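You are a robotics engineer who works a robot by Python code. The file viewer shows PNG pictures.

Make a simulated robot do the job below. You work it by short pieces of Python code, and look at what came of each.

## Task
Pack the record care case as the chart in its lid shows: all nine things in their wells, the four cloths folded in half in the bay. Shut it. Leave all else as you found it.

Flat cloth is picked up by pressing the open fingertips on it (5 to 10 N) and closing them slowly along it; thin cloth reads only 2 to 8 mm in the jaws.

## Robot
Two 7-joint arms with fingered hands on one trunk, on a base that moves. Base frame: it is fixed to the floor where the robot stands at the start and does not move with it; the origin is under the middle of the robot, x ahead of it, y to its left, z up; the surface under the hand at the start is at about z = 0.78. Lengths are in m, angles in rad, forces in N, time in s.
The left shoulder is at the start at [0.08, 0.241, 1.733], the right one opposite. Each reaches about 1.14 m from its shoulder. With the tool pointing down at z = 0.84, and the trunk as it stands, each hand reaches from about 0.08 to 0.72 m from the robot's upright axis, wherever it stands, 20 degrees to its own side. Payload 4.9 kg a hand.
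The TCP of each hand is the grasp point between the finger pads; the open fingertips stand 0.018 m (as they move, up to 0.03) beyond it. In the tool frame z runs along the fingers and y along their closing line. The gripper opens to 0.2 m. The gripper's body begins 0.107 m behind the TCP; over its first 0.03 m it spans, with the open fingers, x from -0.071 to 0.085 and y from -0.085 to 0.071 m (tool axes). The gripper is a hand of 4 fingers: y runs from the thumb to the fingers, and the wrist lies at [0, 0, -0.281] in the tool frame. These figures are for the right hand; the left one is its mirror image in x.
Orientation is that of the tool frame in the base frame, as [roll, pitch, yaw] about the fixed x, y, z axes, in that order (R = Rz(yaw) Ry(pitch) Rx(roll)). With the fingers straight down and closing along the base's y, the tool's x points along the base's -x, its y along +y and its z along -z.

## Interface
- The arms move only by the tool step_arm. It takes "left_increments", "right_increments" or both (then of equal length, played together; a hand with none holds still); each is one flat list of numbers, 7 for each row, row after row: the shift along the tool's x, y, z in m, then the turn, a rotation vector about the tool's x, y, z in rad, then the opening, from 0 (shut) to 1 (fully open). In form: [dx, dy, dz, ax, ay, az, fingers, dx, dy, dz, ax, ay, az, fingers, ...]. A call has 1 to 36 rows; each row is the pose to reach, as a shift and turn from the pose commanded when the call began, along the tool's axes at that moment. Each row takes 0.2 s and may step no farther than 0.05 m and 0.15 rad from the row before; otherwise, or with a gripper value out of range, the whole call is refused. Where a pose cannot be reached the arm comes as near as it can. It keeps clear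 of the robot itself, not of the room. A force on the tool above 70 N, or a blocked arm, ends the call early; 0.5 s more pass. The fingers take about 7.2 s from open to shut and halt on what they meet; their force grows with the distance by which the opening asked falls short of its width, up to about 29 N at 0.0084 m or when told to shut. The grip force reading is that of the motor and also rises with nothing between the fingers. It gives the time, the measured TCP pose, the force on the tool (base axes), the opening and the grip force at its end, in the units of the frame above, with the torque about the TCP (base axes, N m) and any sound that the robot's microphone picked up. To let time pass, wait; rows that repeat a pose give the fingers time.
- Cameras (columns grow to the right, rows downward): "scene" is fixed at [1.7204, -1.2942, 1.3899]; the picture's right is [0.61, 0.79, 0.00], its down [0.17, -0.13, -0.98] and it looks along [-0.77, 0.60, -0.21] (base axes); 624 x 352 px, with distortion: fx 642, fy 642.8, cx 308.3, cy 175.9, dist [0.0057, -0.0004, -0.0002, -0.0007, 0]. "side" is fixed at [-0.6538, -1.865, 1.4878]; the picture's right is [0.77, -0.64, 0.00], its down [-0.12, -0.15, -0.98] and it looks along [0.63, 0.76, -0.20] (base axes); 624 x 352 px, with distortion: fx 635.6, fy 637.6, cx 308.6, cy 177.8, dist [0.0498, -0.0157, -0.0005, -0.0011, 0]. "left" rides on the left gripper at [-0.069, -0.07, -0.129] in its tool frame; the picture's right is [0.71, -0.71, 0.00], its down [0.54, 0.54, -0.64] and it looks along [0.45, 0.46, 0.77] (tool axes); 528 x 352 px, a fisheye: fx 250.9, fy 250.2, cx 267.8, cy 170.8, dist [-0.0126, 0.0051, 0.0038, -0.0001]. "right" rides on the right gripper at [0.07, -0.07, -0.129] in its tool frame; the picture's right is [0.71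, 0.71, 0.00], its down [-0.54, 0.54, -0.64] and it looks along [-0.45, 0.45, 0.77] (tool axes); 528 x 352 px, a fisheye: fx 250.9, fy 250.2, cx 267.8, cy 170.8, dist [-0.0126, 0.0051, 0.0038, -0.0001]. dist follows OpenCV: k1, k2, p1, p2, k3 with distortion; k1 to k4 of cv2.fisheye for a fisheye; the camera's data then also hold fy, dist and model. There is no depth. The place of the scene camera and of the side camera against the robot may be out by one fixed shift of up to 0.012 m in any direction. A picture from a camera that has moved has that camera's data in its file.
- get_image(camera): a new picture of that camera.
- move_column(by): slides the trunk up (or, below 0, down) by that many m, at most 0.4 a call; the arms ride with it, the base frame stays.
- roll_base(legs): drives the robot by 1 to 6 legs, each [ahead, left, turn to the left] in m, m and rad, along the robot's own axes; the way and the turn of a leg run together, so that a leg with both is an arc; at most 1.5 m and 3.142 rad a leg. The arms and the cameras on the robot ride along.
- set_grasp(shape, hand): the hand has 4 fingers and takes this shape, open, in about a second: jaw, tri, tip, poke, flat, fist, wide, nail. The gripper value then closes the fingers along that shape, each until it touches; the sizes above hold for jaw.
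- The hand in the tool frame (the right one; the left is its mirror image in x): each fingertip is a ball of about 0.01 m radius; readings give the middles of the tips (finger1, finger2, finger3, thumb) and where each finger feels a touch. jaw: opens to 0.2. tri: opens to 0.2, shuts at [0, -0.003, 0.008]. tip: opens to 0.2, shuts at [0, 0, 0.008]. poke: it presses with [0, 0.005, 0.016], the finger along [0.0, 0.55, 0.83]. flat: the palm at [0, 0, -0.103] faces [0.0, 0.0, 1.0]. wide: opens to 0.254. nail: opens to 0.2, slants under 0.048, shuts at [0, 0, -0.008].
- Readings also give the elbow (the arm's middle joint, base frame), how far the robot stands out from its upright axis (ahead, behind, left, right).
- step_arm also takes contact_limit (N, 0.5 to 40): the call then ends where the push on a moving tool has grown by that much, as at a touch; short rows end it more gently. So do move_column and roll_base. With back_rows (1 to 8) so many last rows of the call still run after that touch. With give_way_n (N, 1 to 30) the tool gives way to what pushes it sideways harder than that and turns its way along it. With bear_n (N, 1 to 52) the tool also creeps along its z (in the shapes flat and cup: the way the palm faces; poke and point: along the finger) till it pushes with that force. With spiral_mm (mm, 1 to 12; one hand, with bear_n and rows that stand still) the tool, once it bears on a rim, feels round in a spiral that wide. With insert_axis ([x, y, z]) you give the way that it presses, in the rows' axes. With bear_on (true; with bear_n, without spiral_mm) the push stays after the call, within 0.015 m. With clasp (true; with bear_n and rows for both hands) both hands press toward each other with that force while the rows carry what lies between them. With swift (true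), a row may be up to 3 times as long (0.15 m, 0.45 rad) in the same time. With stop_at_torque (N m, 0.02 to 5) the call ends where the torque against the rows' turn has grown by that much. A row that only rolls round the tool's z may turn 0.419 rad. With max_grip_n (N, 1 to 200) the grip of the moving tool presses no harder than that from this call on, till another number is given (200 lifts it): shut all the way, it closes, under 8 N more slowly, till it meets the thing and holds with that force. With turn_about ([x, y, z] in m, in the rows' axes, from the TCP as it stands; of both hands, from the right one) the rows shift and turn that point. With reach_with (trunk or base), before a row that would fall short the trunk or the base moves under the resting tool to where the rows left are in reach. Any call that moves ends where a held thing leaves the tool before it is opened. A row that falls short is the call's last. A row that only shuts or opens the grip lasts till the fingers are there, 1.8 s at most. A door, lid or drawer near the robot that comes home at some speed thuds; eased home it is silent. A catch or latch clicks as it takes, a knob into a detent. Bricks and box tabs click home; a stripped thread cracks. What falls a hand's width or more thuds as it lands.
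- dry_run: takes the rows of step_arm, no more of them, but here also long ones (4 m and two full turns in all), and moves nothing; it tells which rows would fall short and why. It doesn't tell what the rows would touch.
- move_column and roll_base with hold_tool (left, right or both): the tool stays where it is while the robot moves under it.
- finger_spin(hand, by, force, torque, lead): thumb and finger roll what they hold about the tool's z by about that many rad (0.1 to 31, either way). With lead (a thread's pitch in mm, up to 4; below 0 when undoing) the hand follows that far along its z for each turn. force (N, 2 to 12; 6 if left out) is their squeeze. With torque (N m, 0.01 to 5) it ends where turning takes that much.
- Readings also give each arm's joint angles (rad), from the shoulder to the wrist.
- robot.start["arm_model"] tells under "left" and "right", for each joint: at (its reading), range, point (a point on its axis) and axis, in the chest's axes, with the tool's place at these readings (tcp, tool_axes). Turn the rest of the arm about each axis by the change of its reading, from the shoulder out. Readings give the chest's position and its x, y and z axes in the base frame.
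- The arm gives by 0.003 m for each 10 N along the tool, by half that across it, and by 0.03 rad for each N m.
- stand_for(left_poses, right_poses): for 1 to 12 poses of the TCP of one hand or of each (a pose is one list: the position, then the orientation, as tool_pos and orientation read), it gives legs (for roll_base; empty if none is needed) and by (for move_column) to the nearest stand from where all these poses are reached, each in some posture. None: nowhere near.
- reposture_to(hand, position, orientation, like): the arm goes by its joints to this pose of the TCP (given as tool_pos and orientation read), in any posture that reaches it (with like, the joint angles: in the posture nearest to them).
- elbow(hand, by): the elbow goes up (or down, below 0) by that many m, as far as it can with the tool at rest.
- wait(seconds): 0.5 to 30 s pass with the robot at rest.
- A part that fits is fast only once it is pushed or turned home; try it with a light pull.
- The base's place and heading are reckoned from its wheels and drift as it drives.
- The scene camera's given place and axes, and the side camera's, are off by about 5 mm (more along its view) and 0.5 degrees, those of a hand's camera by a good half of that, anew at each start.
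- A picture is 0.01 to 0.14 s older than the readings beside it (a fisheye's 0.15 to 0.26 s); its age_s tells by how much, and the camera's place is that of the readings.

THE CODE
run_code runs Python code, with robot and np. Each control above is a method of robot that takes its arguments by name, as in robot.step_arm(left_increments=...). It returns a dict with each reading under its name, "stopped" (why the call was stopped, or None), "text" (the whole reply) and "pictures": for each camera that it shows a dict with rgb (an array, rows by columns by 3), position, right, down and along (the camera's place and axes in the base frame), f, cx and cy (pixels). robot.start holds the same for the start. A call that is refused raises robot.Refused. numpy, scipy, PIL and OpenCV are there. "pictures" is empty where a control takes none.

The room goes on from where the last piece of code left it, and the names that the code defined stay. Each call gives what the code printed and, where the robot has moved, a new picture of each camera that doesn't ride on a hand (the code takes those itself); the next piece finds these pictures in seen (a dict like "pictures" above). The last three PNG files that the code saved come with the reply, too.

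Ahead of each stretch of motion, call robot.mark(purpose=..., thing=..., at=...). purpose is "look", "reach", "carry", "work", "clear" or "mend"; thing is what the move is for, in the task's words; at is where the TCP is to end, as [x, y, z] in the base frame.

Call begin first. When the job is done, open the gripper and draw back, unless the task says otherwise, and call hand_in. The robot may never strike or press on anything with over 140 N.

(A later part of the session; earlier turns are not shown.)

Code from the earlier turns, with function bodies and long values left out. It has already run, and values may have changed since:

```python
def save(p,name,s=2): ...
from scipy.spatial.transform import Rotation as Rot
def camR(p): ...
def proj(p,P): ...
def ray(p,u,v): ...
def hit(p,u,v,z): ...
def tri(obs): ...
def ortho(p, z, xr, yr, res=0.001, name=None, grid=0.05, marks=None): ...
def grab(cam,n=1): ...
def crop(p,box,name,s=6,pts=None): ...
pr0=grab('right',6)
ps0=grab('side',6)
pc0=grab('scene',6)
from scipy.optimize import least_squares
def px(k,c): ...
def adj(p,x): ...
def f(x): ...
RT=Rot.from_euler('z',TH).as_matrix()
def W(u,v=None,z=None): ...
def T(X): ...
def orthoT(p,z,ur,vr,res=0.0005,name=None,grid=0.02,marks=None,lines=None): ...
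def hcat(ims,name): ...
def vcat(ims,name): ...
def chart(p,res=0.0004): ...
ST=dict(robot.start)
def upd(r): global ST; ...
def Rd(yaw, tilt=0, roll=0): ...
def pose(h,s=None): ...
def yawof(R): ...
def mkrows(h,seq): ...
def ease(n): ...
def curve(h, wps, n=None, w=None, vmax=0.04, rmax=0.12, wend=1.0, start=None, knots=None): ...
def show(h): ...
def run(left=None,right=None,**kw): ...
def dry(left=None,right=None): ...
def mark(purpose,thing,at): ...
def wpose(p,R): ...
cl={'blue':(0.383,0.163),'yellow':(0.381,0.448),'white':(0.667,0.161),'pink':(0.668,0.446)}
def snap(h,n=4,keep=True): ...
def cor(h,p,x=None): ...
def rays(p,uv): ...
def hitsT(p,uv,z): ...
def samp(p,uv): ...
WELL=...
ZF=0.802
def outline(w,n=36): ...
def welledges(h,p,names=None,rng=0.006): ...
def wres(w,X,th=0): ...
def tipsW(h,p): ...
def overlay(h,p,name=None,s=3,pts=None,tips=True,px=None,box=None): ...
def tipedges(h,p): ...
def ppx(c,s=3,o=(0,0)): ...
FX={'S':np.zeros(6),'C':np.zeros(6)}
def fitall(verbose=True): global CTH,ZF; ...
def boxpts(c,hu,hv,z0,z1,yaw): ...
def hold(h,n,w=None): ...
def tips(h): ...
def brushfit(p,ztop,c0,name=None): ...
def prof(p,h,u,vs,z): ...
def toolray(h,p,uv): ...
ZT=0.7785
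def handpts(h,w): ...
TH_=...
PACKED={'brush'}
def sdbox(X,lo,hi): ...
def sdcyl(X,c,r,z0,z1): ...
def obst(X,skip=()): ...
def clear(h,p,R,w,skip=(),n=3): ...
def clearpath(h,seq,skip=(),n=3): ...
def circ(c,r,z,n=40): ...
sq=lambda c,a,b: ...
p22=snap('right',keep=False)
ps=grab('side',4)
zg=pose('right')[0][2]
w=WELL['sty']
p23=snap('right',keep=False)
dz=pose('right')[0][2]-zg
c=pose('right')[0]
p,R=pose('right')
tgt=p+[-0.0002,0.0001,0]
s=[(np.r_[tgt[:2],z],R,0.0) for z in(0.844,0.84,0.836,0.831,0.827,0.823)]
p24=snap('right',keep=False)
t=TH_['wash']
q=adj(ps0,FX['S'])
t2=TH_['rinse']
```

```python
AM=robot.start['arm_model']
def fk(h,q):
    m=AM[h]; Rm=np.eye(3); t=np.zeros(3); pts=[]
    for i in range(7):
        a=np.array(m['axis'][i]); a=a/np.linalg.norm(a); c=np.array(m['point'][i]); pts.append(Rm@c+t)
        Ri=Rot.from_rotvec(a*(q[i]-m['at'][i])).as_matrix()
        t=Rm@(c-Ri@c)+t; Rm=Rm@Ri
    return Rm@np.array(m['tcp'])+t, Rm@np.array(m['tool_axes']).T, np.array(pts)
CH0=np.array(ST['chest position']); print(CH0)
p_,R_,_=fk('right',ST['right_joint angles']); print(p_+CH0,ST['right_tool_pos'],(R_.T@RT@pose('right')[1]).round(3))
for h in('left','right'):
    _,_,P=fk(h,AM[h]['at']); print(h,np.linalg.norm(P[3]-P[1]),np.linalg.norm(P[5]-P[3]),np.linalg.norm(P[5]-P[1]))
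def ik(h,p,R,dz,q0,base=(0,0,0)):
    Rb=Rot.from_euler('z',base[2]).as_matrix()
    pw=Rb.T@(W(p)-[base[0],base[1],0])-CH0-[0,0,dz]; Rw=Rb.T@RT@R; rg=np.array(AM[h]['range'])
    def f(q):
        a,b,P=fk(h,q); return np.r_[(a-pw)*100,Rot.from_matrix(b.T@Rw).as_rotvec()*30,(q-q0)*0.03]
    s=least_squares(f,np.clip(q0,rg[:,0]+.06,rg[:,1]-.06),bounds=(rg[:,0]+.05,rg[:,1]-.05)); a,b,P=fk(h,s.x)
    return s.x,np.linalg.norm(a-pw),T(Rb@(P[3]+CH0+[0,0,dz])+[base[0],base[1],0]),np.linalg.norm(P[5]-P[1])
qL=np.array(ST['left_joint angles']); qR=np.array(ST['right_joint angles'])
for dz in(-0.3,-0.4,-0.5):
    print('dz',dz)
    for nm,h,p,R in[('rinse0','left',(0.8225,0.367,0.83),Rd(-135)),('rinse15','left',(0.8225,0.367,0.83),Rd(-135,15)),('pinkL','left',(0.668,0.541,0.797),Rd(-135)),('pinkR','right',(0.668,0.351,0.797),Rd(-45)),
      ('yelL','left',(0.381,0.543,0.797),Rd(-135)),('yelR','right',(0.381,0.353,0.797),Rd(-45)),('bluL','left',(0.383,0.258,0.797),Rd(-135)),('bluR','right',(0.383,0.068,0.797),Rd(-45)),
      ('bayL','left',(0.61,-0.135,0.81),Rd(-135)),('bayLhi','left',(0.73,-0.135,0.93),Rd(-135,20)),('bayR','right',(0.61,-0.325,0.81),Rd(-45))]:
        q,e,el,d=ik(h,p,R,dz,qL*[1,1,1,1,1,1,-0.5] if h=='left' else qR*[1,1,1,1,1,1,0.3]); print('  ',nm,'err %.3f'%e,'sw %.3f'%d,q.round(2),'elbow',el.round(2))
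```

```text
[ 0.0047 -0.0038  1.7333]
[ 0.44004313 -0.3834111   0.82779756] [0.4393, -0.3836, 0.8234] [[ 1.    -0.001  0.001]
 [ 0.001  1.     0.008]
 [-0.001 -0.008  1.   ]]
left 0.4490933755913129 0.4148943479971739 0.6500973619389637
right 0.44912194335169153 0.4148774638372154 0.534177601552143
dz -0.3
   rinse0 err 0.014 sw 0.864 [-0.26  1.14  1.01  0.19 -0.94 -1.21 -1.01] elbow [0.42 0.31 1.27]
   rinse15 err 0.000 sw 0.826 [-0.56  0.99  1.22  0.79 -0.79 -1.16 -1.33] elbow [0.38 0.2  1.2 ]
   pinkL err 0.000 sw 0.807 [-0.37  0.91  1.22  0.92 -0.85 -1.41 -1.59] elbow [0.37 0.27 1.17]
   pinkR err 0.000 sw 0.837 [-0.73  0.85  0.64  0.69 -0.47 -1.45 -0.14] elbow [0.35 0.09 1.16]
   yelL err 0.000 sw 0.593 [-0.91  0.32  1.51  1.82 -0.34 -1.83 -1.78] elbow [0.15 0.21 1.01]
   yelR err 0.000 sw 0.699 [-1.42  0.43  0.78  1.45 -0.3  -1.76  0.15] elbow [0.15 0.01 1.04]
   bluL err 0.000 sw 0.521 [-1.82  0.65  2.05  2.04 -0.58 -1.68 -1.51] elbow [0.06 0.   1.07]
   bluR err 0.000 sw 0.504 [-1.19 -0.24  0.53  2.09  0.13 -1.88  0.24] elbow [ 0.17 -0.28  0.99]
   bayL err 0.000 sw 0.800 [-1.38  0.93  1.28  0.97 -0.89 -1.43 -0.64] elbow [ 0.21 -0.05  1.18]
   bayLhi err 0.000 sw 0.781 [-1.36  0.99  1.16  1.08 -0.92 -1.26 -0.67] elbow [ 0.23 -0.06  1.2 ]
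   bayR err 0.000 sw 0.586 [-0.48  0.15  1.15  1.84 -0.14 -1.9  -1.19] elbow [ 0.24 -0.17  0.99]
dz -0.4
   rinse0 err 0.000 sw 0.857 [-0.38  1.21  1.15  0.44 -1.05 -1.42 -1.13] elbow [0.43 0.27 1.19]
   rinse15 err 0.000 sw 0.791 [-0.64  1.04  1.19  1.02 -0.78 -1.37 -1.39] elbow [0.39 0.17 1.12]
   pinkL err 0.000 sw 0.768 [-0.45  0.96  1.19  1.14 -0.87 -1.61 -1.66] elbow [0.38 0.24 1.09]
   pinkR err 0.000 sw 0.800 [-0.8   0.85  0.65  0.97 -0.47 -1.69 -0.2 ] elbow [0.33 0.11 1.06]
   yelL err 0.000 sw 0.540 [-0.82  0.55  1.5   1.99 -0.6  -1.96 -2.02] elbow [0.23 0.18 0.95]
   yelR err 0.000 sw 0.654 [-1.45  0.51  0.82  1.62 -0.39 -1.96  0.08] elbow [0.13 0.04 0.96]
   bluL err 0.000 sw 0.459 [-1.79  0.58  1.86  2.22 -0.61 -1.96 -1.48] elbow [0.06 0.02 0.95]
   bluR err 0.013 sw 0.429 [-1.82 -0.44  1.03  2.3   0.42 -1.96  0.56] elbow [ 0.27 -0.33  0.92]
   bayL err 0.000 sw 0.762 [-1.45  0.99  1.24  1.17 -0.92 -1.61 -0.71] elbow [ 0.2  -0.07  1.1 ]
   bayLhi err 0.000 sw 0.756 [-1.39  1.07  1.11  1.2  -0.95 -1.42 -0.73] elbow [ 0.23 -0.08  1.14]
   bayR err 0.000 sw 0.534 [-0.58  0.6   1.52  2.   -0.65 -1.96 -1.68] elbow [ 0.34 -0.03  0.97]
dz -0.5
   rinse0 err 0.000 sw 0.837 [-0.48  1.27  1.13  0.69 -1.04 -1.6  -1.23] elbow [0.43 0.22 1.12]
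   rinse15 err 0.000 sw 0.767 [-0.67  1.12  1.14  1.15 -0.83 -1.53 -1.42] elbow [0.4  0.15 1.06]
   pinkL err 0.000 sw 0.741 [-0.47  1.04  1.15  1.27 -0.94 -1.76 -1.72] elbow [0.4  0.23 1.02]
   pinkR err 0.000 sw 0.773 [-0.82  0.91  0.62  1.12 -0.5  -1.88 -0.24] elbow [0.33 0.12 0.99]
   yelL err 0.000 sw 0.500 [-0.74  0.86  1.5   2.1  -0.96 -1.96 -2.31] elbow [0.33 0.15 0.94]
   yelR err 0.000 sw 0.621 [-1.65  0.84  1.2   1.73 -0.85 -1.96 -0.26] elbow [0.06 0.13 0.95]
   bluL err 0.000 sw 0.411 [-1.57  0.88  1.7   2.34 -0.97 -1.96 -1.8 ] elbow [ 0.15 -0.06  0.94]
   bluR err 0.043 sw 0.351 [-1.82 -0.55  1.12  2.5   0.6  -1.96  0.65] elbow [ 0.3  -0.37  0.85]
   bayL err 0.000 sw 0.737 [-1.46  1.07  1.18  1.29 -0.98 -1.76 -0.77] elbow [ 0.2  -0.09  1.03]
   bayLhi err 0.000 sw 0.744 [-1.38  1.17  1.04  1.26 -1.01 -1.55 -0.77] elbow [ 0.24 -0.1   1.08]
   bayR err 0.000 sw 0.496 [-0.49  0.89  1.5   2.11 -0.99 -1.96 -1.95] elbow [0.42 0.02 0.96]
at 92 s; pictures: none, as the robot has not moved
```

```python
def sf(L=None,R=None):
    a={}
    if L: a['left_poses']=[wpose(*x) for x in L]
    if R: a['right_poses']=[wpose(*x) for x in R]
    return robot.stand_for(**a)['text'].replace('\n',' ')
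for t in(0,10,15,20,25): print('rinse',t,sf(L=[((0.8225,0.367,0.83),Rd(-135,t)),((0.536,-0.172,0.84),Rd(-135,t))]))
for n,(u,v) in cl.items():
    print(n,sf([((u,v+0.095,0.797),Rd(-135))],[((u,v-0.095,0.797),Rd(-45))]))
print('bay',sf([((0.61,-0.135,0.81),Rd(-135)),((0.73,-0.135,0.93),Rd(-135,20))],[((0.61,-0.325,0.81),Rd(-45)),((0.73,-0.325,0.93),Rd(-45,20))]))
for n,(u,v) in cl.items():
    print(n,'+bay',sf([((u,v+0.095,0.797),Rd(-135)),((0.61,-0.135,0.81),Rd(-135)),((0.73,-0.135,0.93),Rd(-135,20))],[((u,v-0.095,0.797),Rd(-45)),((0.61,-0.325,0.81),Rd(-45)),((0.73,-0.325,0.93),Rd(-45,20))]))
# how near may the hands be
for d in(0.22,0.20,0.19,0.18,0.16):
    print('gap',d); dry(left=[((0.40,0.05+d/2,1.0),Rd(-45),0.3),((0.40,0.05+d/2,0.9),Rd(-135),0.3)],right=[((0.40,0.05-d/2,0.95),Rd(0),0.3),((0.40,0.05-d/2,0.9),Rd(-45),0.3)])
```

```text
rinse 0 legs: [[0.15, 0.0, 0.0]] by: -0.5
rinse 10 legs: [[0.15, 0.075, 0.0]] by: -0.4
rinse 15 legs: [[0.075, 0.0, 0.0]] by: -0.5
rinse 20 legs: [[0.075, -0.075, 0.0]] by: -0.4
rinse 25 legs: [[0.075, -0.075, 0.0]] by: -0.4
blue legs: [] by: -0.1
yellow legs: [[0.075, 0.075, 0.0]] by: -0.2
white legs: [[0.075, 0.075, 0.0]] by: -0.4
pink legs: [[0.15, 0.075, 0.0]] by: -0.3
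bay legs: [[0.075, -0.075, 0.0]] by: -0.4
blue +bay legs: [[0.0, -0.075, 0.0], [0.0, 0.0, -0.262]] by: -0.3
yellow +bay legs: [[0.075, 0.0, 0.0]] by: -0.5
white +bay legs: [[0.0, 0.0, -0.262]] by: -0.5
pink +bay legs: [[0.075, 0.0, 0.0]] by: -0.6
gap 0.22
every row is in reach
left fingertips at the last pose, as now bent (base frame): [[0.331, -0.021, 0.892], [0.479, -0.069, 0.893], [0.527, 0.079, 0.893], [0.379, 0.127, 0.892]]
right fingertips at the last pose, as now bent (base frame): [[0.353, -0.164, 0.892], [0.379, -0.172, 0.892], [0.371, -0.197, 0.892], [0.345, -0.189, 0.892]]
gap 0.2
every row is in reach
left fingertips at the last pose, as now bent (base frame): [[0.328, -0.03, 0.892], [0.476, -0.078, 0.893], [0.524, 0.07, 0.893], [0.376, 0.118, 0.892]]
right fingertips at the last pose, as now bent (base frame): [[0.356, -0.154, 0.892], [0.382, -0.162, 0.892], [0.374, -0.188, 0.892], [0.348, -0.179, 0.892]]
gap 0.19
every row is in reach
left fingertips at the last pose, as now bent (base frame): [[0.326, -0.035, 0.892], [0.474, -0.083, 0.893], [0.522, 0.065, 0.893], [0.374, 0.113, 0.892]]
right fingertips at the last pose, as now bent (base frame): [[0.358, -0.149, 0.892], [0.383, -0.158, 0.892], [0.375, -0.183, 0.892], [0.35, -0.175, 0.892]]
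gap 0.18
every row is in reach
left fingertips at the last pose, as now bent (base frame): [[0.325, -0.04, 0.892], [0.473, -0.088, 0.893], [0.521, 0.06, 0.893], [0.373, 0.108, 0.892]]
right fingertips at the last pose, as now bent (base frame): [[0.36, -0.144, 0.892], [0.385, -0.153, 0.892], [0.377, -0.178, 0.892], [0.351, -0.17, 0.892]]
gap 0.16
every row is in reach
left fingertips at the last pose, as now bent (base frame): [[0.322, -0.049, 0.893], [0.47, -0.097, 0.893], [0.518, 0.051, 0.893], [0.37, 0.099, 0.892]]
right fingertips at the last pose, as now bent (base frame): [[0.363, -0.135, 0.892], [0.388, -0.143, 0.892], [0.38, -0.169, 0.892], [0.354, -0.16, 0.892]]
at 92 s; pictures: scene, side
```

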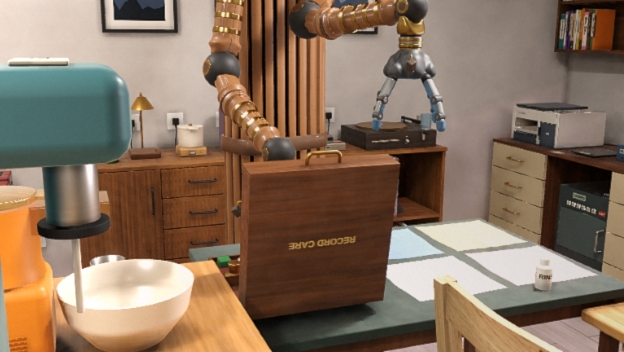

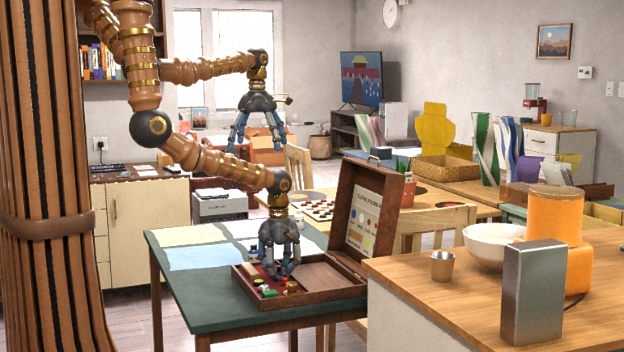

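```python
def dryq(left=None,right=None,dz=0):
    a={}
    for h,s in(('left',left),('right',right)):
        if s is not None: a[h+'_increments']=mkrows(h,[(np.array(p)-[0,0,dz],R,0.3) for p,R in s])
    t=robot.dry_run(**a)['text']
    return ' | '.join(l for l in t.split('\n') if 'fingertips' not in l)
for dz in(-0.3,-0.4,-0.45):
    for t in(0,15,25):
        print(dz,'rinse',t,dryq(left=[((0.65,0.25,0.95),Rd(-45,t)),((0.8225,0.367,0.9),Rd(-45,t)),((0.8225,0.367,0.83),Rd(-45,t)),((0.8225,0.367,0.92),Rd(-45,t)),((0.6,0.1,0.93),Rd(-45,t)),((0.536,-0.172,0.92),Rd(-45,t)),((0.536,-0.172,0.84),Rd(-45,t))],right=[((0.45,-0.5,0.95),Rd(0))]*7,dz=dz)[:420])
```

```text
-0.3 rinse 0 left hand would fall short: row 3, 4 (row 3: the arm is stretched; short by 0.067 m and 0.0 rad; the last pose is in reach with the trunk moved by -0.1 m; with reach_with the robot looks for a place from which the rows are in reach)
-0.3 rinse 15 every row is in reach
-0.3 rinse 25 every row is in reach
-0.4 rinse 0 every row is in reach
-0.4 rinse 15 every row is in reach
-0.4 rinse 25 every row is in reach
-0.45 rinse 0 every row is in reach
-0.45 rinse 15 every row is in reach
-0.45 rinse 25 every row is in reach
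at 92 s; pictures: scene, side
```

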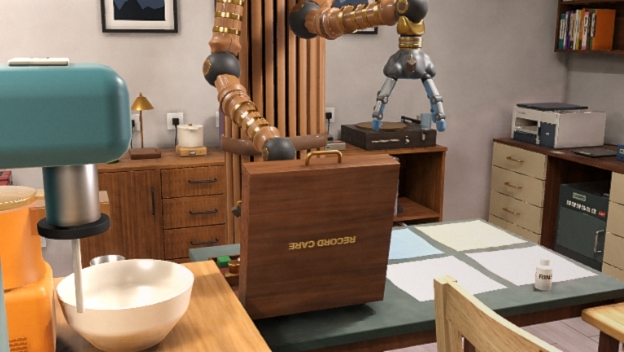

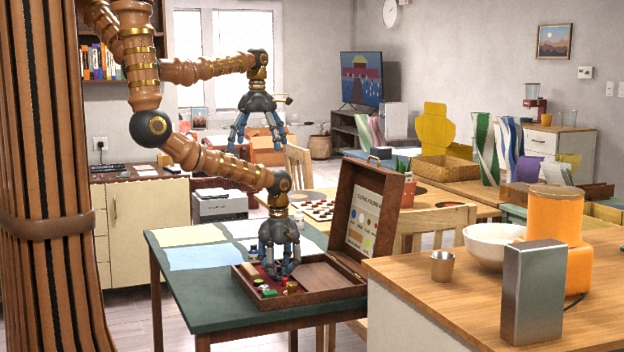

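```python
def pair(path,d=0.095,yl=-135,yr=-45):
    return [((u,v+d,z),Rd(yl,t)) for u,v,z,t in path],[((u,v-d,z),Rd(yr,t)) for u,v,z,t in path]
for dz in(-0.2,-0.3,-0.4):
    for n,(u,v) in cl.items():
        L,R=pair([(0.55,0.0,0.95,0),(u,v,0.9,0),(u,v,0.795,0),(u,v,0.96,0),(0.62,0.05,0.98,0),(0.68,-0.23,0.98,10),(0.725,-0.23,0.92,20),(0.61,-0.23,0.81,0)])
        L=[((0.56,0.1,0.93),Rd(-60))]+L; R=[((0.5,-0.2,0.9),Rd(0))]+R
        print(dz,n,dryq(L,R,dz)[:500])
```

```text
-0.2 blue right hand would fall short: row 6, 7 (row 6: joint 1, 6 at its end (1 is at the shoulder); short by 0.11 m and 0.0 rad; another posture of the arm reaches the last pose; with reach_with the robot looks for a place from which the rows are in reach)
-0.2 yellow every row is in reach
-0.2 white every row is in reach
-0.2 pink left hand would fall short: row 6, 7, 8, 9 (row 6: the arm would meet the other arm; short by 0.037 m and 0.0 rad; the last pose is in reach with the trunk moved by -0.2 m; with reach_with the robot looks for a place from which the rows are in reach) | right hand would fall short: row 3, 4, 5, 6, 7, 8, 9 (row 3: the arm would meet the other arm; short by 0.3 m and 0.0 rad; another posture of the arm reaches the last pose; with reach_with the robot looks for a place from which the rows are in rea
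-0.3 blue right hand would fall short: row 3, 5, 6, 7 (row 3: joint 1, 6 at its end (1 is at the shoulder); short by 0.132 m and 0.0 rad; another posture of the arm reaches the last pose; with reach_with the robot looks for a place from which the rows are in reach)
-0.3 yellow right hand would fall short: row 3, 4, 5, 6, 7 (row 3: joint 1, 6 at its end (1 is at the shoulder); short by 0.455 m and 0.0 rad; another posture of the arm reaches the last pose; with reach_with the robot looks for a place from which the rows are in reach)
-0.3 white right hand would fall short: row 3, 4, 5, 6, 7 (row 3: joint 1, 6 at its end (1 is at the shoulder); short by 0.189 m and 0.0 rad; another posture of the arm reaches the last pose; with reach_with the robot looks for a place from which the rows are in reach)
-0.3 pink right hand would fall short: row 3, 4, 5, 6, 7 (row 3: joint 1, 6 at its end (1 is at the shoulder); short by 0.449 m and 0.0 rad; another posture of the arm reaches the last pose; with reach_with the robot looks for a place from which the rows are in reach)
-0.4 blue left hand would fall short: row 7 (row 7: the arm would meet the other arm; short by 0.198 m and 0.157 rad; another posture of the arm reaches the last pose; with reach_with the robot looks for a place from which the rows are in reach) | right hand would fall short: row 2, 3, 4, 5, 6, 7 (row 2: joint 1, 6 at its end (1 is at the shoulder); short by 0.029 m and 0.175 rad; another posture of the arm reaches the last pose; with reach_with the robot looks for a place from which the rows are in reach
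-0.4 yellow right hand would fall short: row 2, 3, 4, 5, 6, 7 (row 2: joint 1, 6 at its end (1 is at the shoulder); short by 0.029 m and 0.175 rad; another posture of the arm reaches the last pose; with reach_with the robot looks for a place from which the rows are in reach)
-0.4 white right hand would fall short: row 2, 3, 4, 5, 6, 7 (row 2: joint 1, 6 at its end (1 is at the shoulder); short by 0.029 m and 0.175 rad; another posture of the arm reaches the last pose; with reach_with the robot looks for a place from which the rows are in reach)
-0.4 pink right hand would fall short: row 2, 3, 4, 5, 6, 7 (row 2: joint 1, 6 at its end (1 is at the shoulder); short by 0.029 m and 0.175 rad; another posture of the arm reaches the last pose; with reach_with the robot looks for a place from which the rows are in reach)
at 92 s; pictures: scene, side
```

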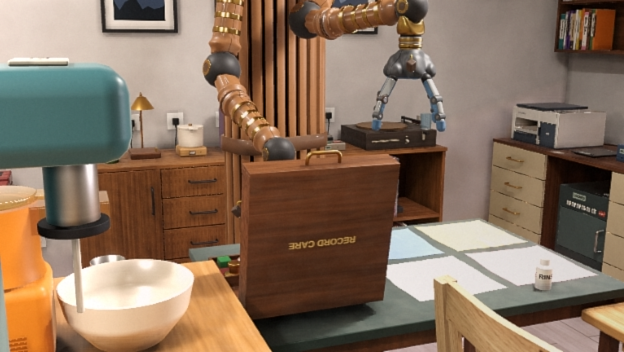

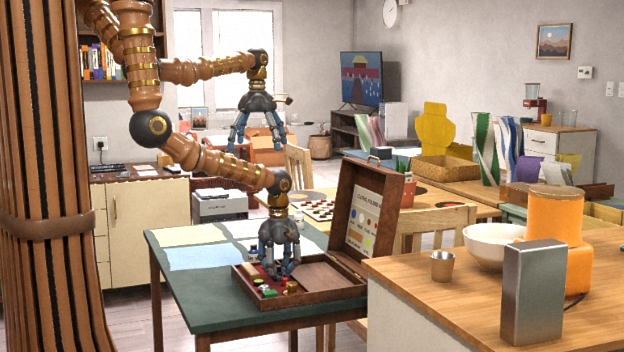

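```python
Xc,res=tri([(cor('right',pr0),)+ppx((490,348)),(adj(ps0,FX['S']),361.2,259),(adj(pc0,FX['C']),212.8,260)]); print('counter corner',T(Xc).round(3),res)
mark('clear','brown fluid bottle',(0.536,-0.229,0.875))
p,R=pose('right')
r=run(right=[(p,R,0.036/0.2)]); PACKED.add('sty')
t=TH_['wash']; t[:2]=(0.5182,-0.0190)
mark('reach','blue wash bottle',(t[0],t[1],0.833))
s=curve('right',[((0.5358,-0.227,0.868),None),((0.527,-0.13,0.902),None),((t[0]+0.001,t[1]-0.006,0.892),Rd(45)),((t[0],t[1],0.868),None),((t[0],t[1],0.833),Rd(45))],n=22,w=0.056,wend=0.5,vmax=0.038)
sl=curve('left',[((0.70,0.26,1.23),None),((0.803,0.362,1.225),Rd(45,15))],n=len(s),w=0.075)
assert len(sl)==len(s)
clearpath('right',s,skip=())
dry(left=sl,right=s)
r=run(left=sl,right=s)
p25=snap('right',keep=False); overlay('right',p25,'a.png',5,pts=np.vstack([circ(t,0.0185,0.833,20),circ(t,0.0185,ZT,20),circ(t,0.011,0.8554,12)]),box=(110,20,420,250))
pl2=snap('left',keep=False); overlay('left',pl2,'b.png',3)
```

```text
counter corner [ 0.71  -0.434  0.908] [0.005  0.0047 0.0018]
t 93.5 stopped: None ["right joints allow a turn about the tool's z of: [5.236, -1.571]"]
right T [ 0.5365 -0.229   0.8235] yaw 45.1 z [-0.002 -0.002 -1.   ] w 0.0353 gf 0.0 F [-1.  -0.   2.5] tq [-0.06 -0.19 -0.06] q [-0.998, -0.208, 1.073, 1.299, 0.192, -1.206, -2.18]
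clear [('sty', (0.0031, 0)), ('wash', (0.0071, 19)), ('div', (0.0098, 0))]
every row is in reach
left fingertips at the last pose, as now bent (base frame): [[0.972, 0.148, 1.239], [0.829, 0.194, 1.198], [0.781, 0.046, 1.198], [0.924, 0.0, 1.239]]
right fingertips at the last pose, as now bent (base frame): [[0.462, -0.191, 0.825], [0.475, -0.154, 0.825], [0.512, -0.165, 0.825], [0.499, -0.202, 0.825]]
t 99.0 stopped: None ["left joints allow a turn about the tool's z of: [5.236, -1.396]", "right joints allow a turn about the tool's z of: [4.887, -1.047]"]
left T [0.8014 0.3629 1.2254] yaw 45.8 z [ 0.258  0.002 -0.966] w 0.0745 gf 0.3 F [-0.4 -0.2  1.4] tq [ 0.2  -0.02  0.02] q [-0.728, 1.051, 1.307, 1.159, -0.827, -1.37, 1.665]
right T [ 0.5181 -0.019   0.8338] yaw 45.1 z [ 0.002  0.005 -1.   ] w 0.0556 gf 0.0 F [-0.7 -0.3  1.7] tq [ 0.07 -0.09  0.05] q [-0.976, -0.047, 0.771, 1.288, 0.037, -1.248, -1.85]
at 99 s; pictures: scene, side, a.png, b.png
```

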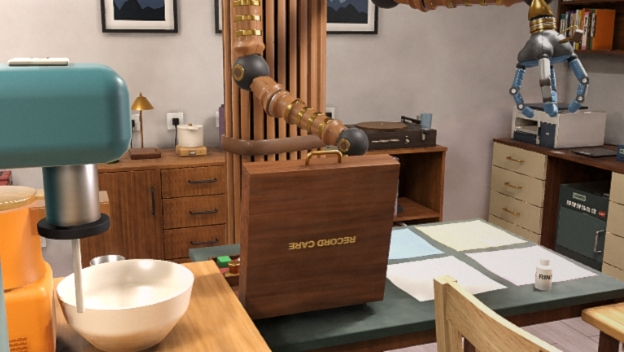

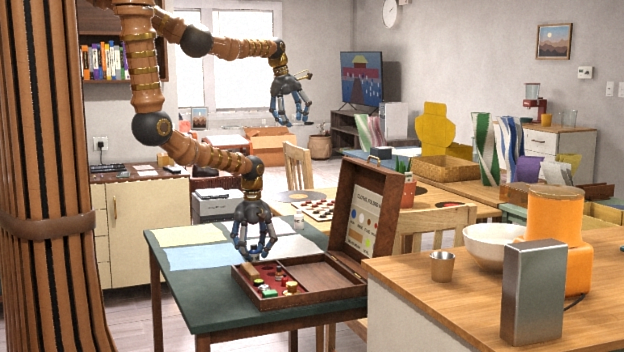

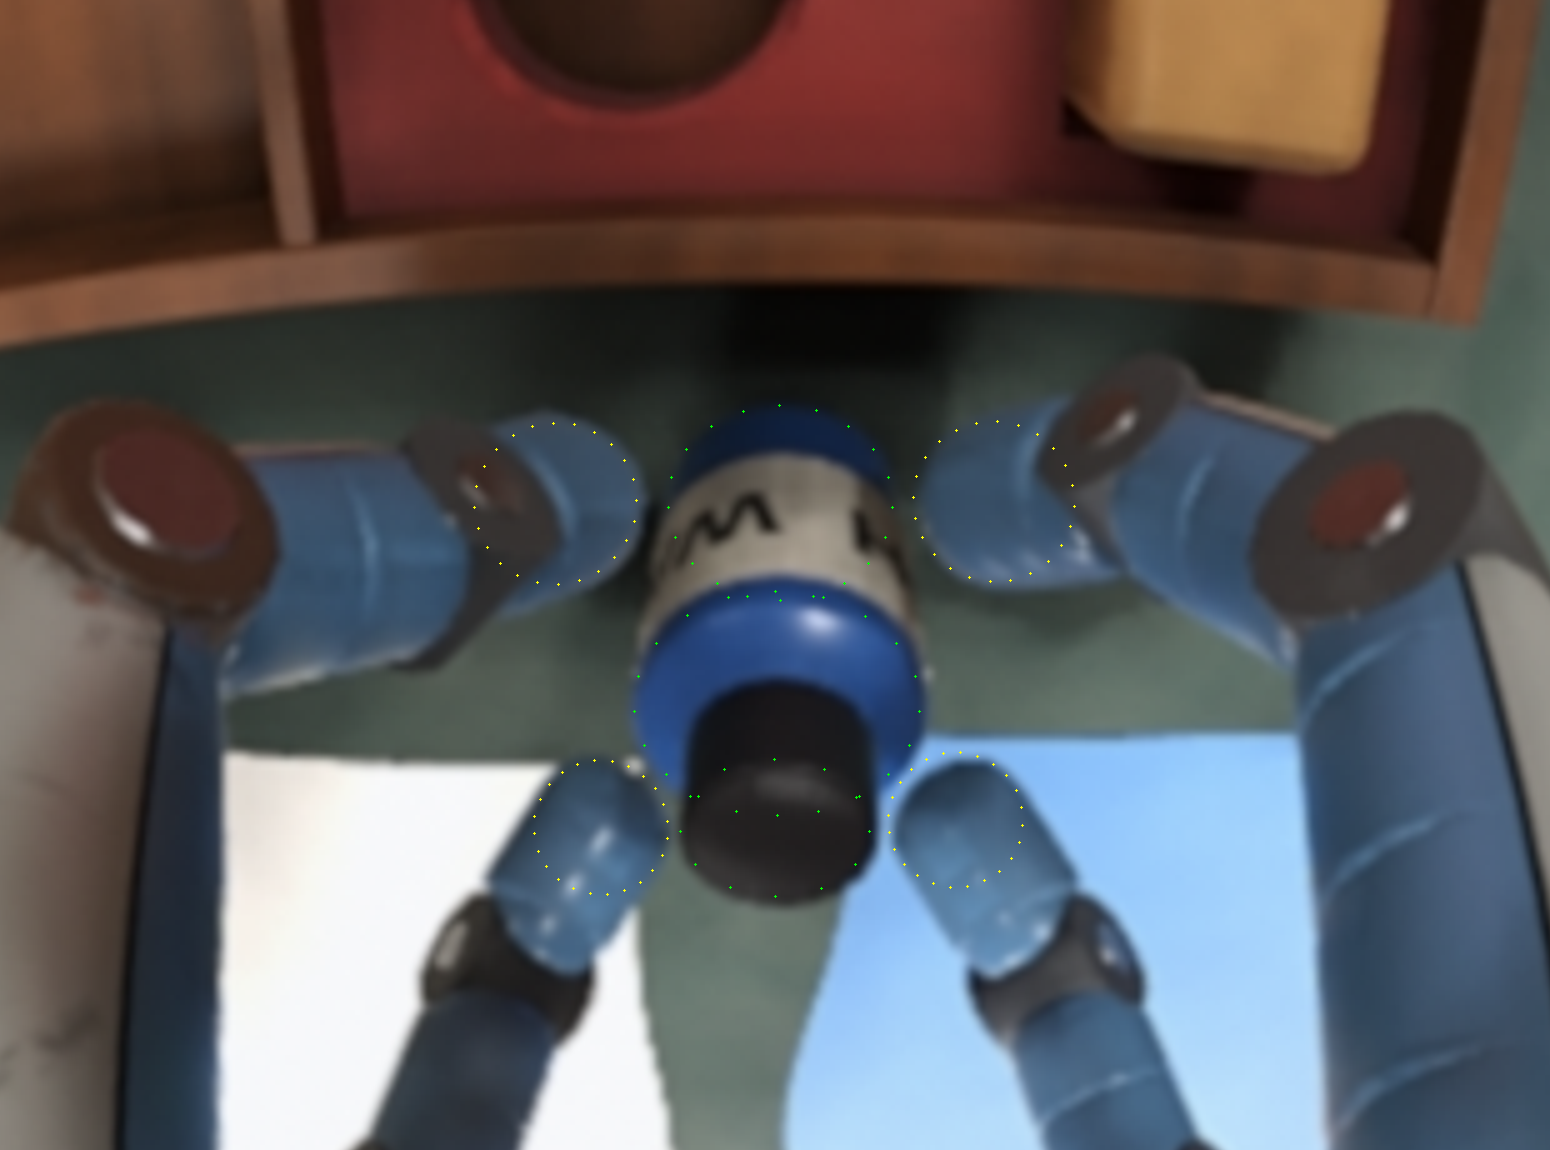

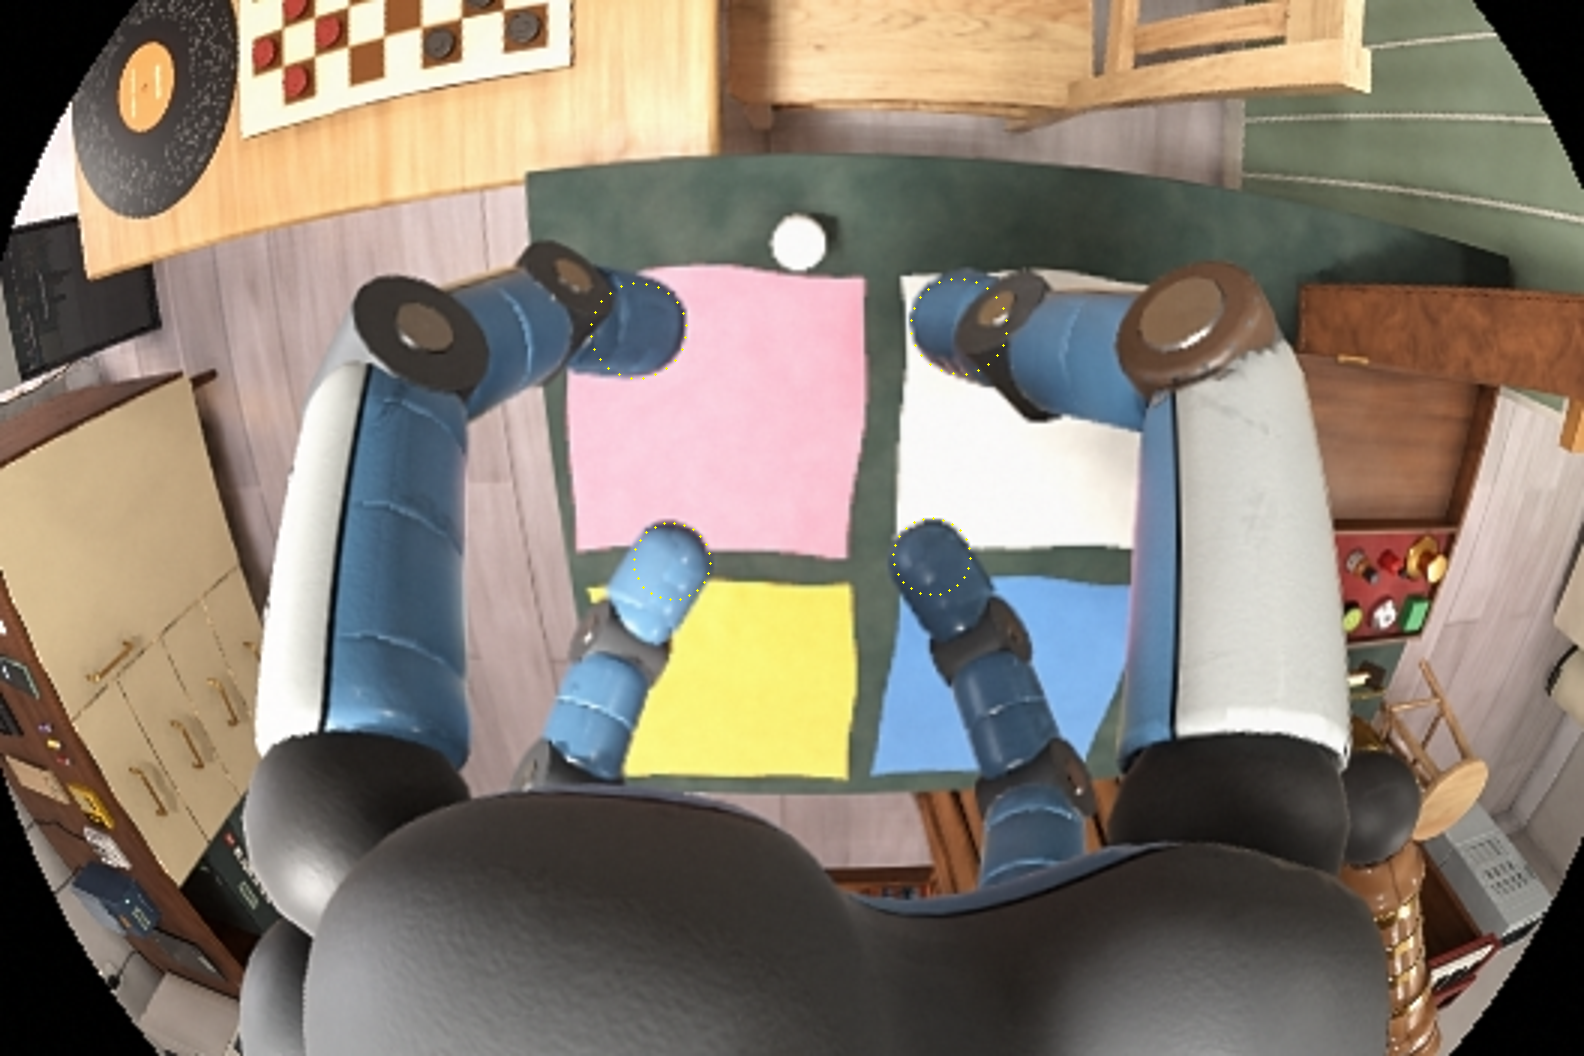

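```python
p,R=pose('right'); p=np.array([0.5179,-0.0190,0.832])
r=run(right=[(p,R,0.051/0.2),(p,R,0),(p,R,0)],max_grip_n=12); tips('right'); zg=pose('right')[0][2]
assert 0.026<ST['right_gripper_width']<0.04
w=WELL['wash']; mark('carry','blue wash bottle',(w[0],w[1],zg+0.009))
s=curve('right',[((0.5185,-0.021,0.872),None),((0.527,-0.063,0.898),None),((0.535,-0.106,0.887),Rd(45)),((w[0],w[1],0.865),Rd(45))],n=11,vmax=0.03)
r=run(right=s); tips('right')
p26=snap('right'); p26['E']=welledges('right',p26,['rinse','wash'],rng=0.004)
dz=pose('right')[0][2]-zg; c=pose('right')[0]
overlay('right',p26,'a.png',6,pts=np.vstack([circ(c,0.0185,0.831+dz,20),circ(c,0.0185,ZT+dz,20),circ(c,0.011,0.8554+dz,12),circ(w,w[2],ZF,60),circ(WELL['rinse'],WELL['rinse'][2],ZF,60)]),tips=False,box=(150,10,390,220))
```

```text
t 101.5 stopped: None ['right_touch: [[0.0189, -0.0004, 0.0077], [-0.001, 0.0179, 0.0081], [-0.018, -0.0003, 0.0092], [0.0011, -0.0202, 0.0079]]', "right joints allow a turn about the tool's z of: [4.887, -1.047]"]
right T [ 0.5179 -0.0189  0.8314] yaw 45.1 z [ 0.002  0.005 -1.   ] w 0.0339 gf 11.7 F [-0.1 -0.7  1.1] tq [ 0.06 -0.06  0.06] q [-0.974, -0.044, 0.771, 1.279, 0.033, -1.241, -1.852]
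tips [[0.0264, -0.0001, 0.008], [0.0004, 0.0251, 0.007], [-0.025, -0.0004, 0.0083], [-0.0004, -0.0269, 0.0075]]
t 104.1 stopped: None ['right_touch: [[0.0183, 0.0009, 0.0075], [-0.0007, 0.0177, 0.0078], [-0.0183, 0.0004, 0.0084], [0.0007, -0.0201, 0.0078]]', "right joints allow a turn about the tool's z of: [5.061, -1.571]"]
right T [ 0.5362 -0.1101  0.8652] yaw 45.0 z [-0.003 -0.001 -1.   ] w 0.0339 gf 11.6 F [-0.4 -1.  -0.3] tq [ 0.18 -0.01 -0.09] q [-0.967, -0.154, 0.869, 1.426, 0.119, -1.33, -1.967]
tips [[0.0259, 0.001, 0.0082], [0.0, 0.0254, 0.009], [-0.0256, 0.001, 0.0077], [-0.0004, -0.0269, 0.0075]]
at 104 s; pictures: scene, side, a.png
```

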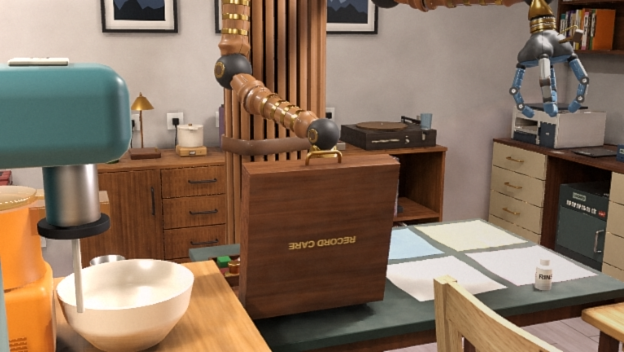

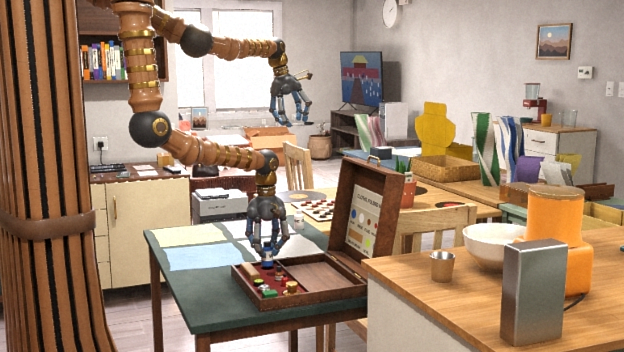

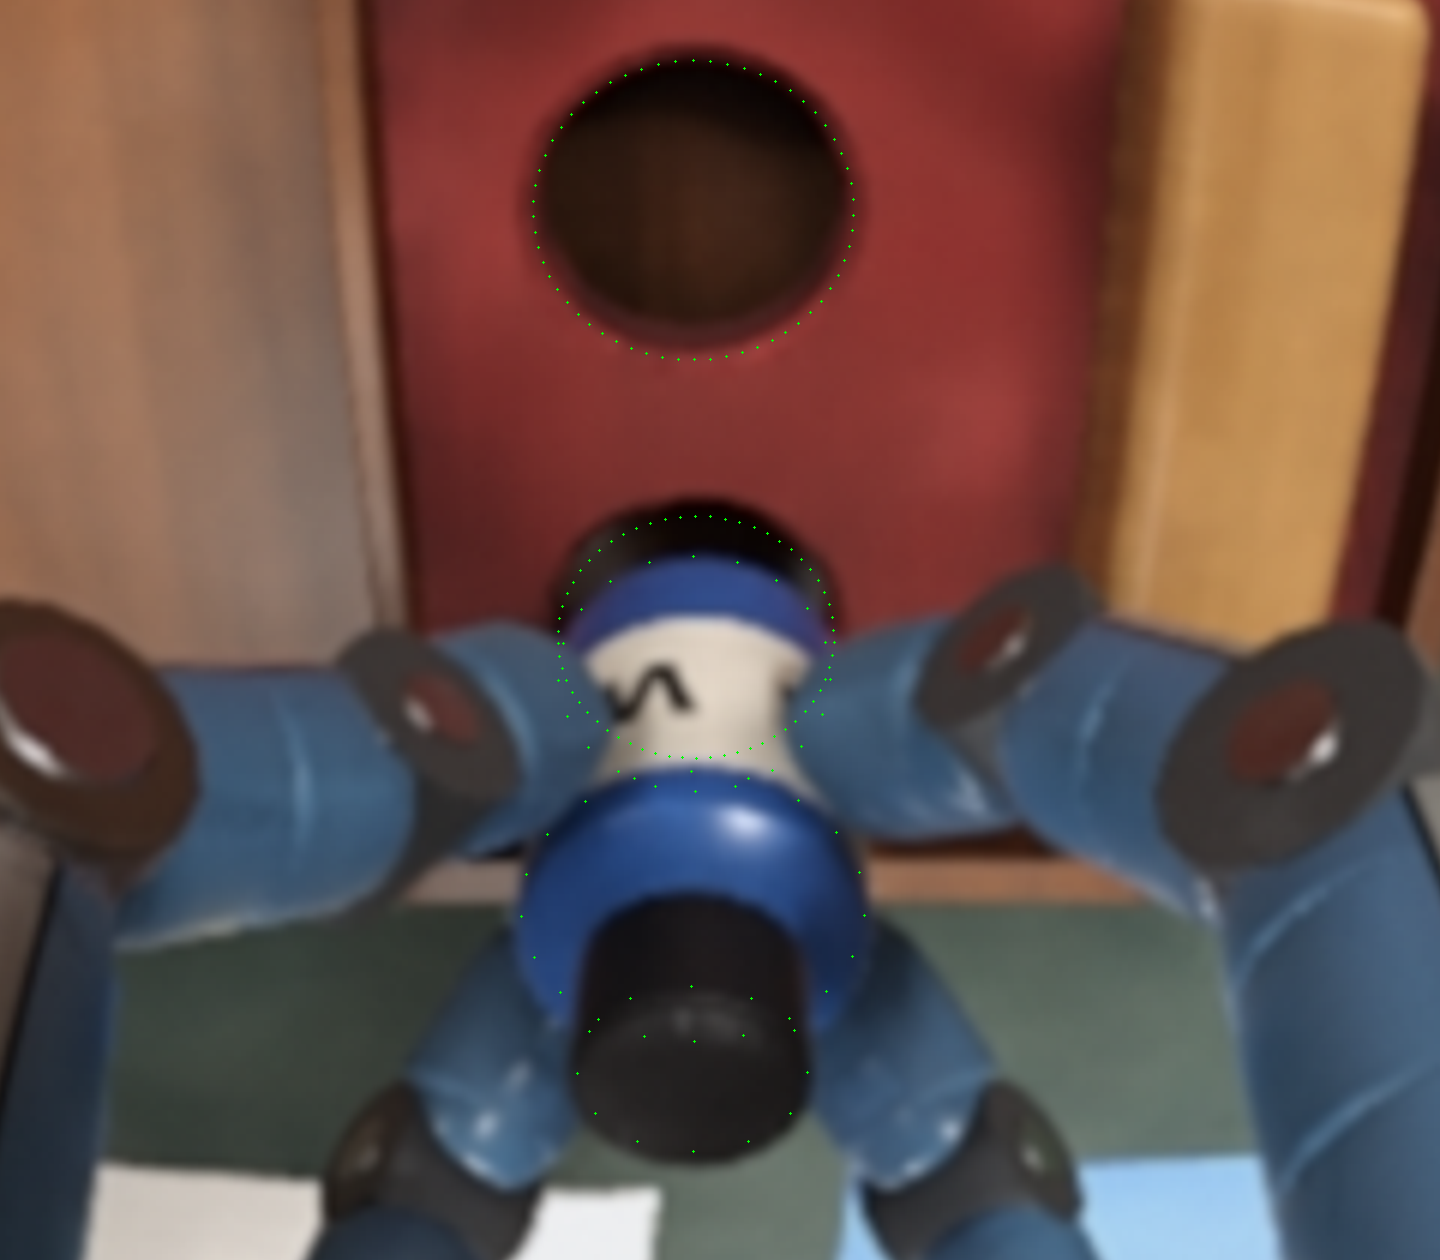

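```python
p,R=pose('right'); tgt=p+[0.0001,-0.0011,0]
s=[(np.r_[tgt[:2],z],R,0.0) for z in(0.862,0.858,0.854,0.849,0.844,0.840)]
r=run(right=s,contact_limit=6)
tips('right')
p27=snap('right',keep=False); overlay('right',p27,'a.png',6,tips=False,box=(150,10,390,220))
```

```text
t 105.6 stopped: None ['right_touch: [[0.0195, 0.001, 0.0078], [-0.0013, 0.0177, 0.0075], [-0.0179, 0.0003, 0.0079], [-0.0002, -0.0191, 0.0081]]', "right joints allow a turn about the tool's z of: [5.061, -1.571]"]
right T [ 0.5362 -0.1109  0.8403] yaw 45.0 z [-0.003 -0.001 -1.   ] w 0.0339 gf 11.9 F [-0.5  0.4 -0.1] tq [ 0.1  -0.07 -0.01] q [-0.96, -0.119, 0.892, 1.34, 0.096, -1.267, -2.0]
tips [[0.0259, 0.001, 0.0082], [0.0, 0.0254, 0.009], [-0.0256, 0.001, 0.0077], [-0.0004, -0.0253, 0.0072]]
at 106 s; pictures: scene, side, a.png
```

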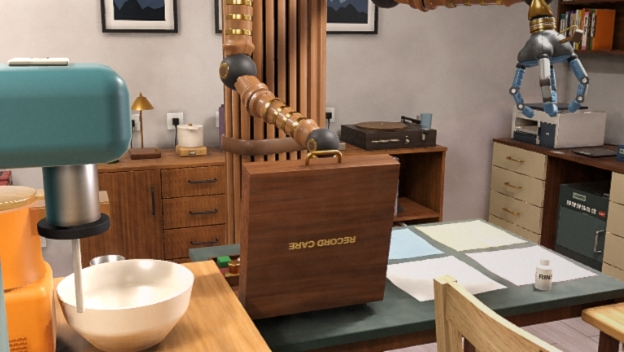

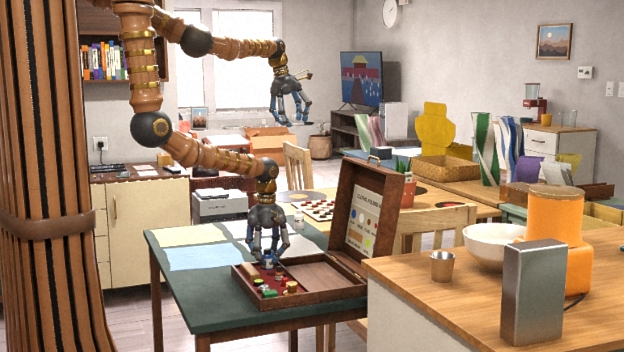

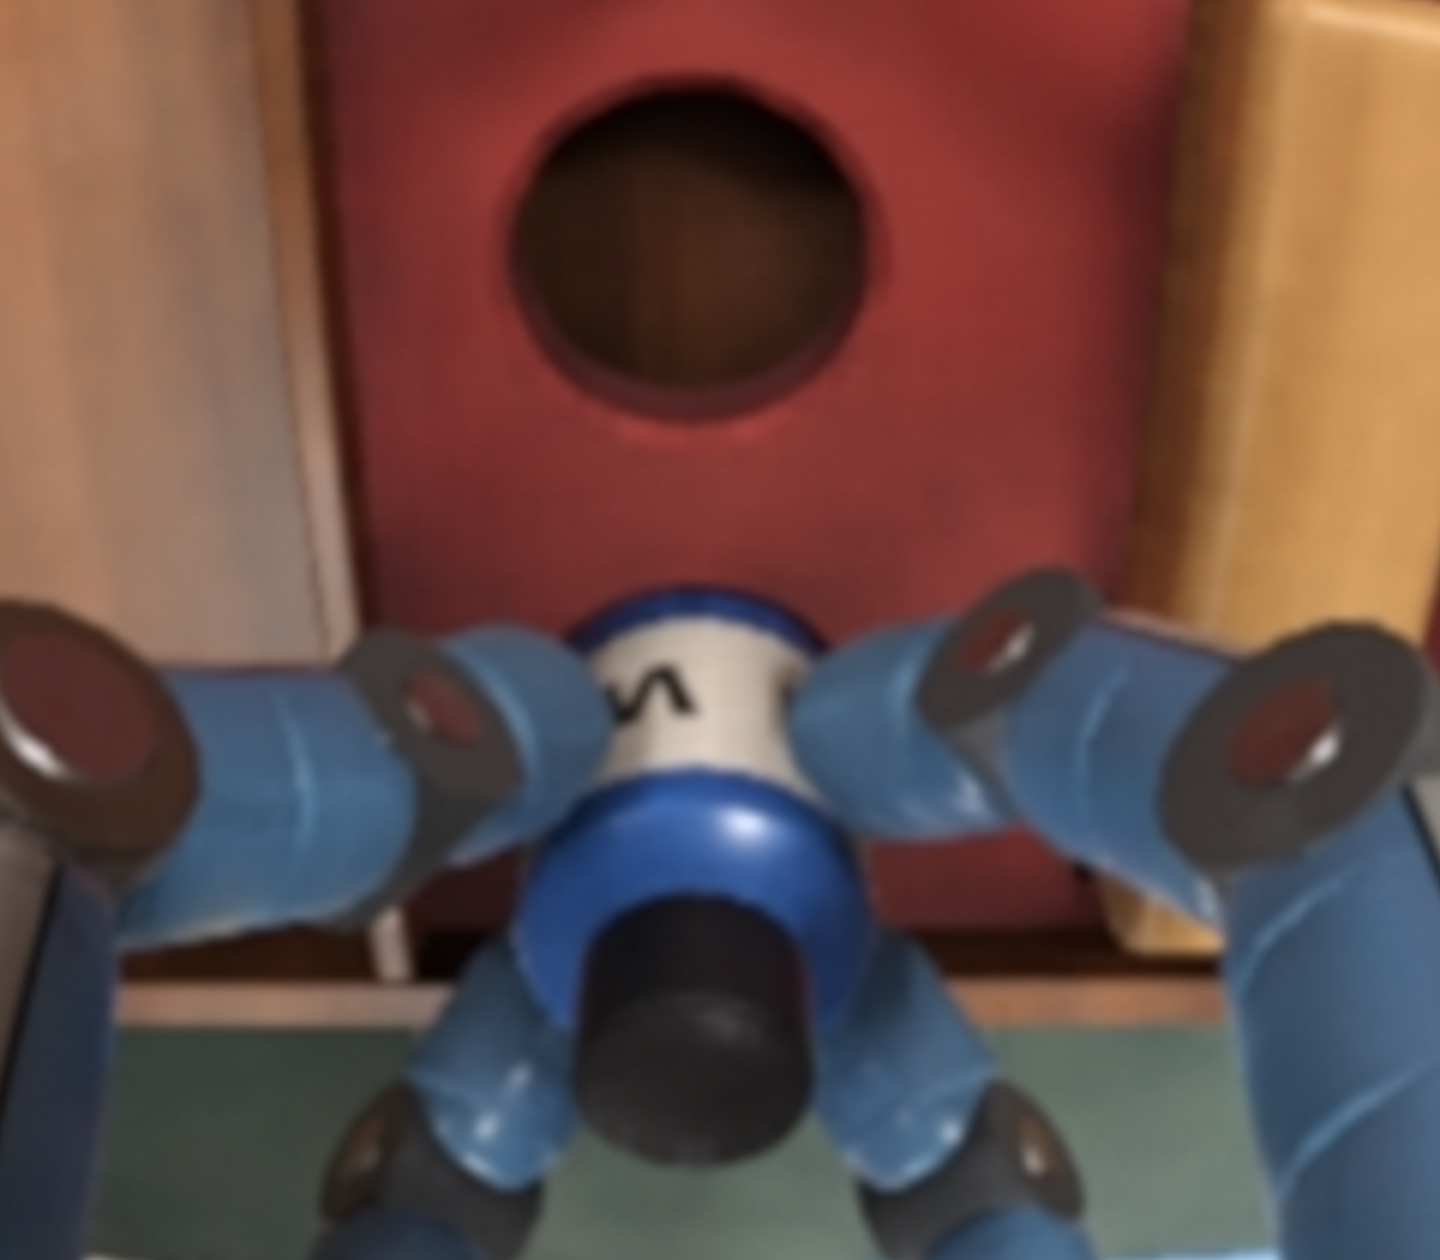

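```python
def pair(path,d=0.095,yl=45,yr=45):
    return [((u,v+d,z),Rd(yl,t)) for u,v,z,t in path],[((u,v-d,z),Rd(yr,t)) for u,v,z,t in path]
wait=(np.array([0.60,-0.39,0.91]),Rd(45,20))
for dz in(-0.3,-0.33):
  for n in('pink','white'):
    u,v=cl[n]
    L,R=pair([(0.66,0.05,0.92,15),(u,v,0.87,0),(u,v,0.795,0),(u,v,0.94,10),(0.66,0.05,0.97,25),(0.69,-0.23,0.97,25),(0.725,-0.23,0.92,22),(0.67,-0.23,0.87,12),(0.615,-0.23,0.815,0)])
    Lp=[(pose('left')[0]+[0,0,dz],Rd(45,15))]*3+[((0.6,0.1,0.93),Rd(45,15)),((0.536,-0.172,0.84),Rd(45,15)),((0.54,-0.16,0.92),Rd(45,15))]
    Rp=[(np.array([0.536,-0.12,0.9])+[0,0,dz],Rd(45)),(wait[0]+[0,0,dz],wait[1])]+[wait]*4
    print(dz,n,dryq(Lp+L,Rp+R,dz)[:700])
print(clear('right',wait[0],wait[1],0.06))
print(clear('left',(0.536,-0.1724,0.838),Rd(45,15),0.05,skip=('rinse',)))
PACKED.add('wash')
print(clear('left',(0.536,-0.1724,0.838),Rd(45,15),0.05,skip=('rinse',)))
```

```text
-0.3 pink right hand would fall short: row 7, 8, 9, 10, 11 (row 7: joint 1 at its end (1 is at the shoulder); short by 0.034 m and 0.017 rad; another posture of the arm reaches the last pose; with reach_with the robot looks for a place from which the rows are in reach)
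-0.3 white right hand would fall short: row 7, 8, 9, 10, 11 (row 7: joint 1 at its end (1 is at the shoulder); short by 0.034 m and 0.017 rad; another posture of the arm reaches the last pose; with reach_with the robot looks for a place from which the rows are in reach)
-0.33 pink right hand would fall short: row 7, 8, 9, 10, 11 (row 7: joint 1 at its end (1 is at the shoulder); short by 0.048 m and 0.017 rad; another posture of the arm reaches the last pose; with reach_with the robot looks for a place from which the rows are in reach)
-0.33 white right hand would fall short: row 7, 8, 9, 10, 11 (row 7: joint 1 at its end (1 is at the shoulder); short by 0.048 m and 0.017 rad; another posture of the arm reaches the last pose; with reach_with the robot looks for a place from which the rows are in reach)
[('counter', 0.0176), ('weight', 0.057), ('div', 0.0682)]
[('foam', 0.0124), ('div', 0.0152), ('brush', 0.0156)]
[('wash', 0.0124), ('foam', 0.0124), ('div', 0.0152)]
at 106 s; pictures: scene, side
```

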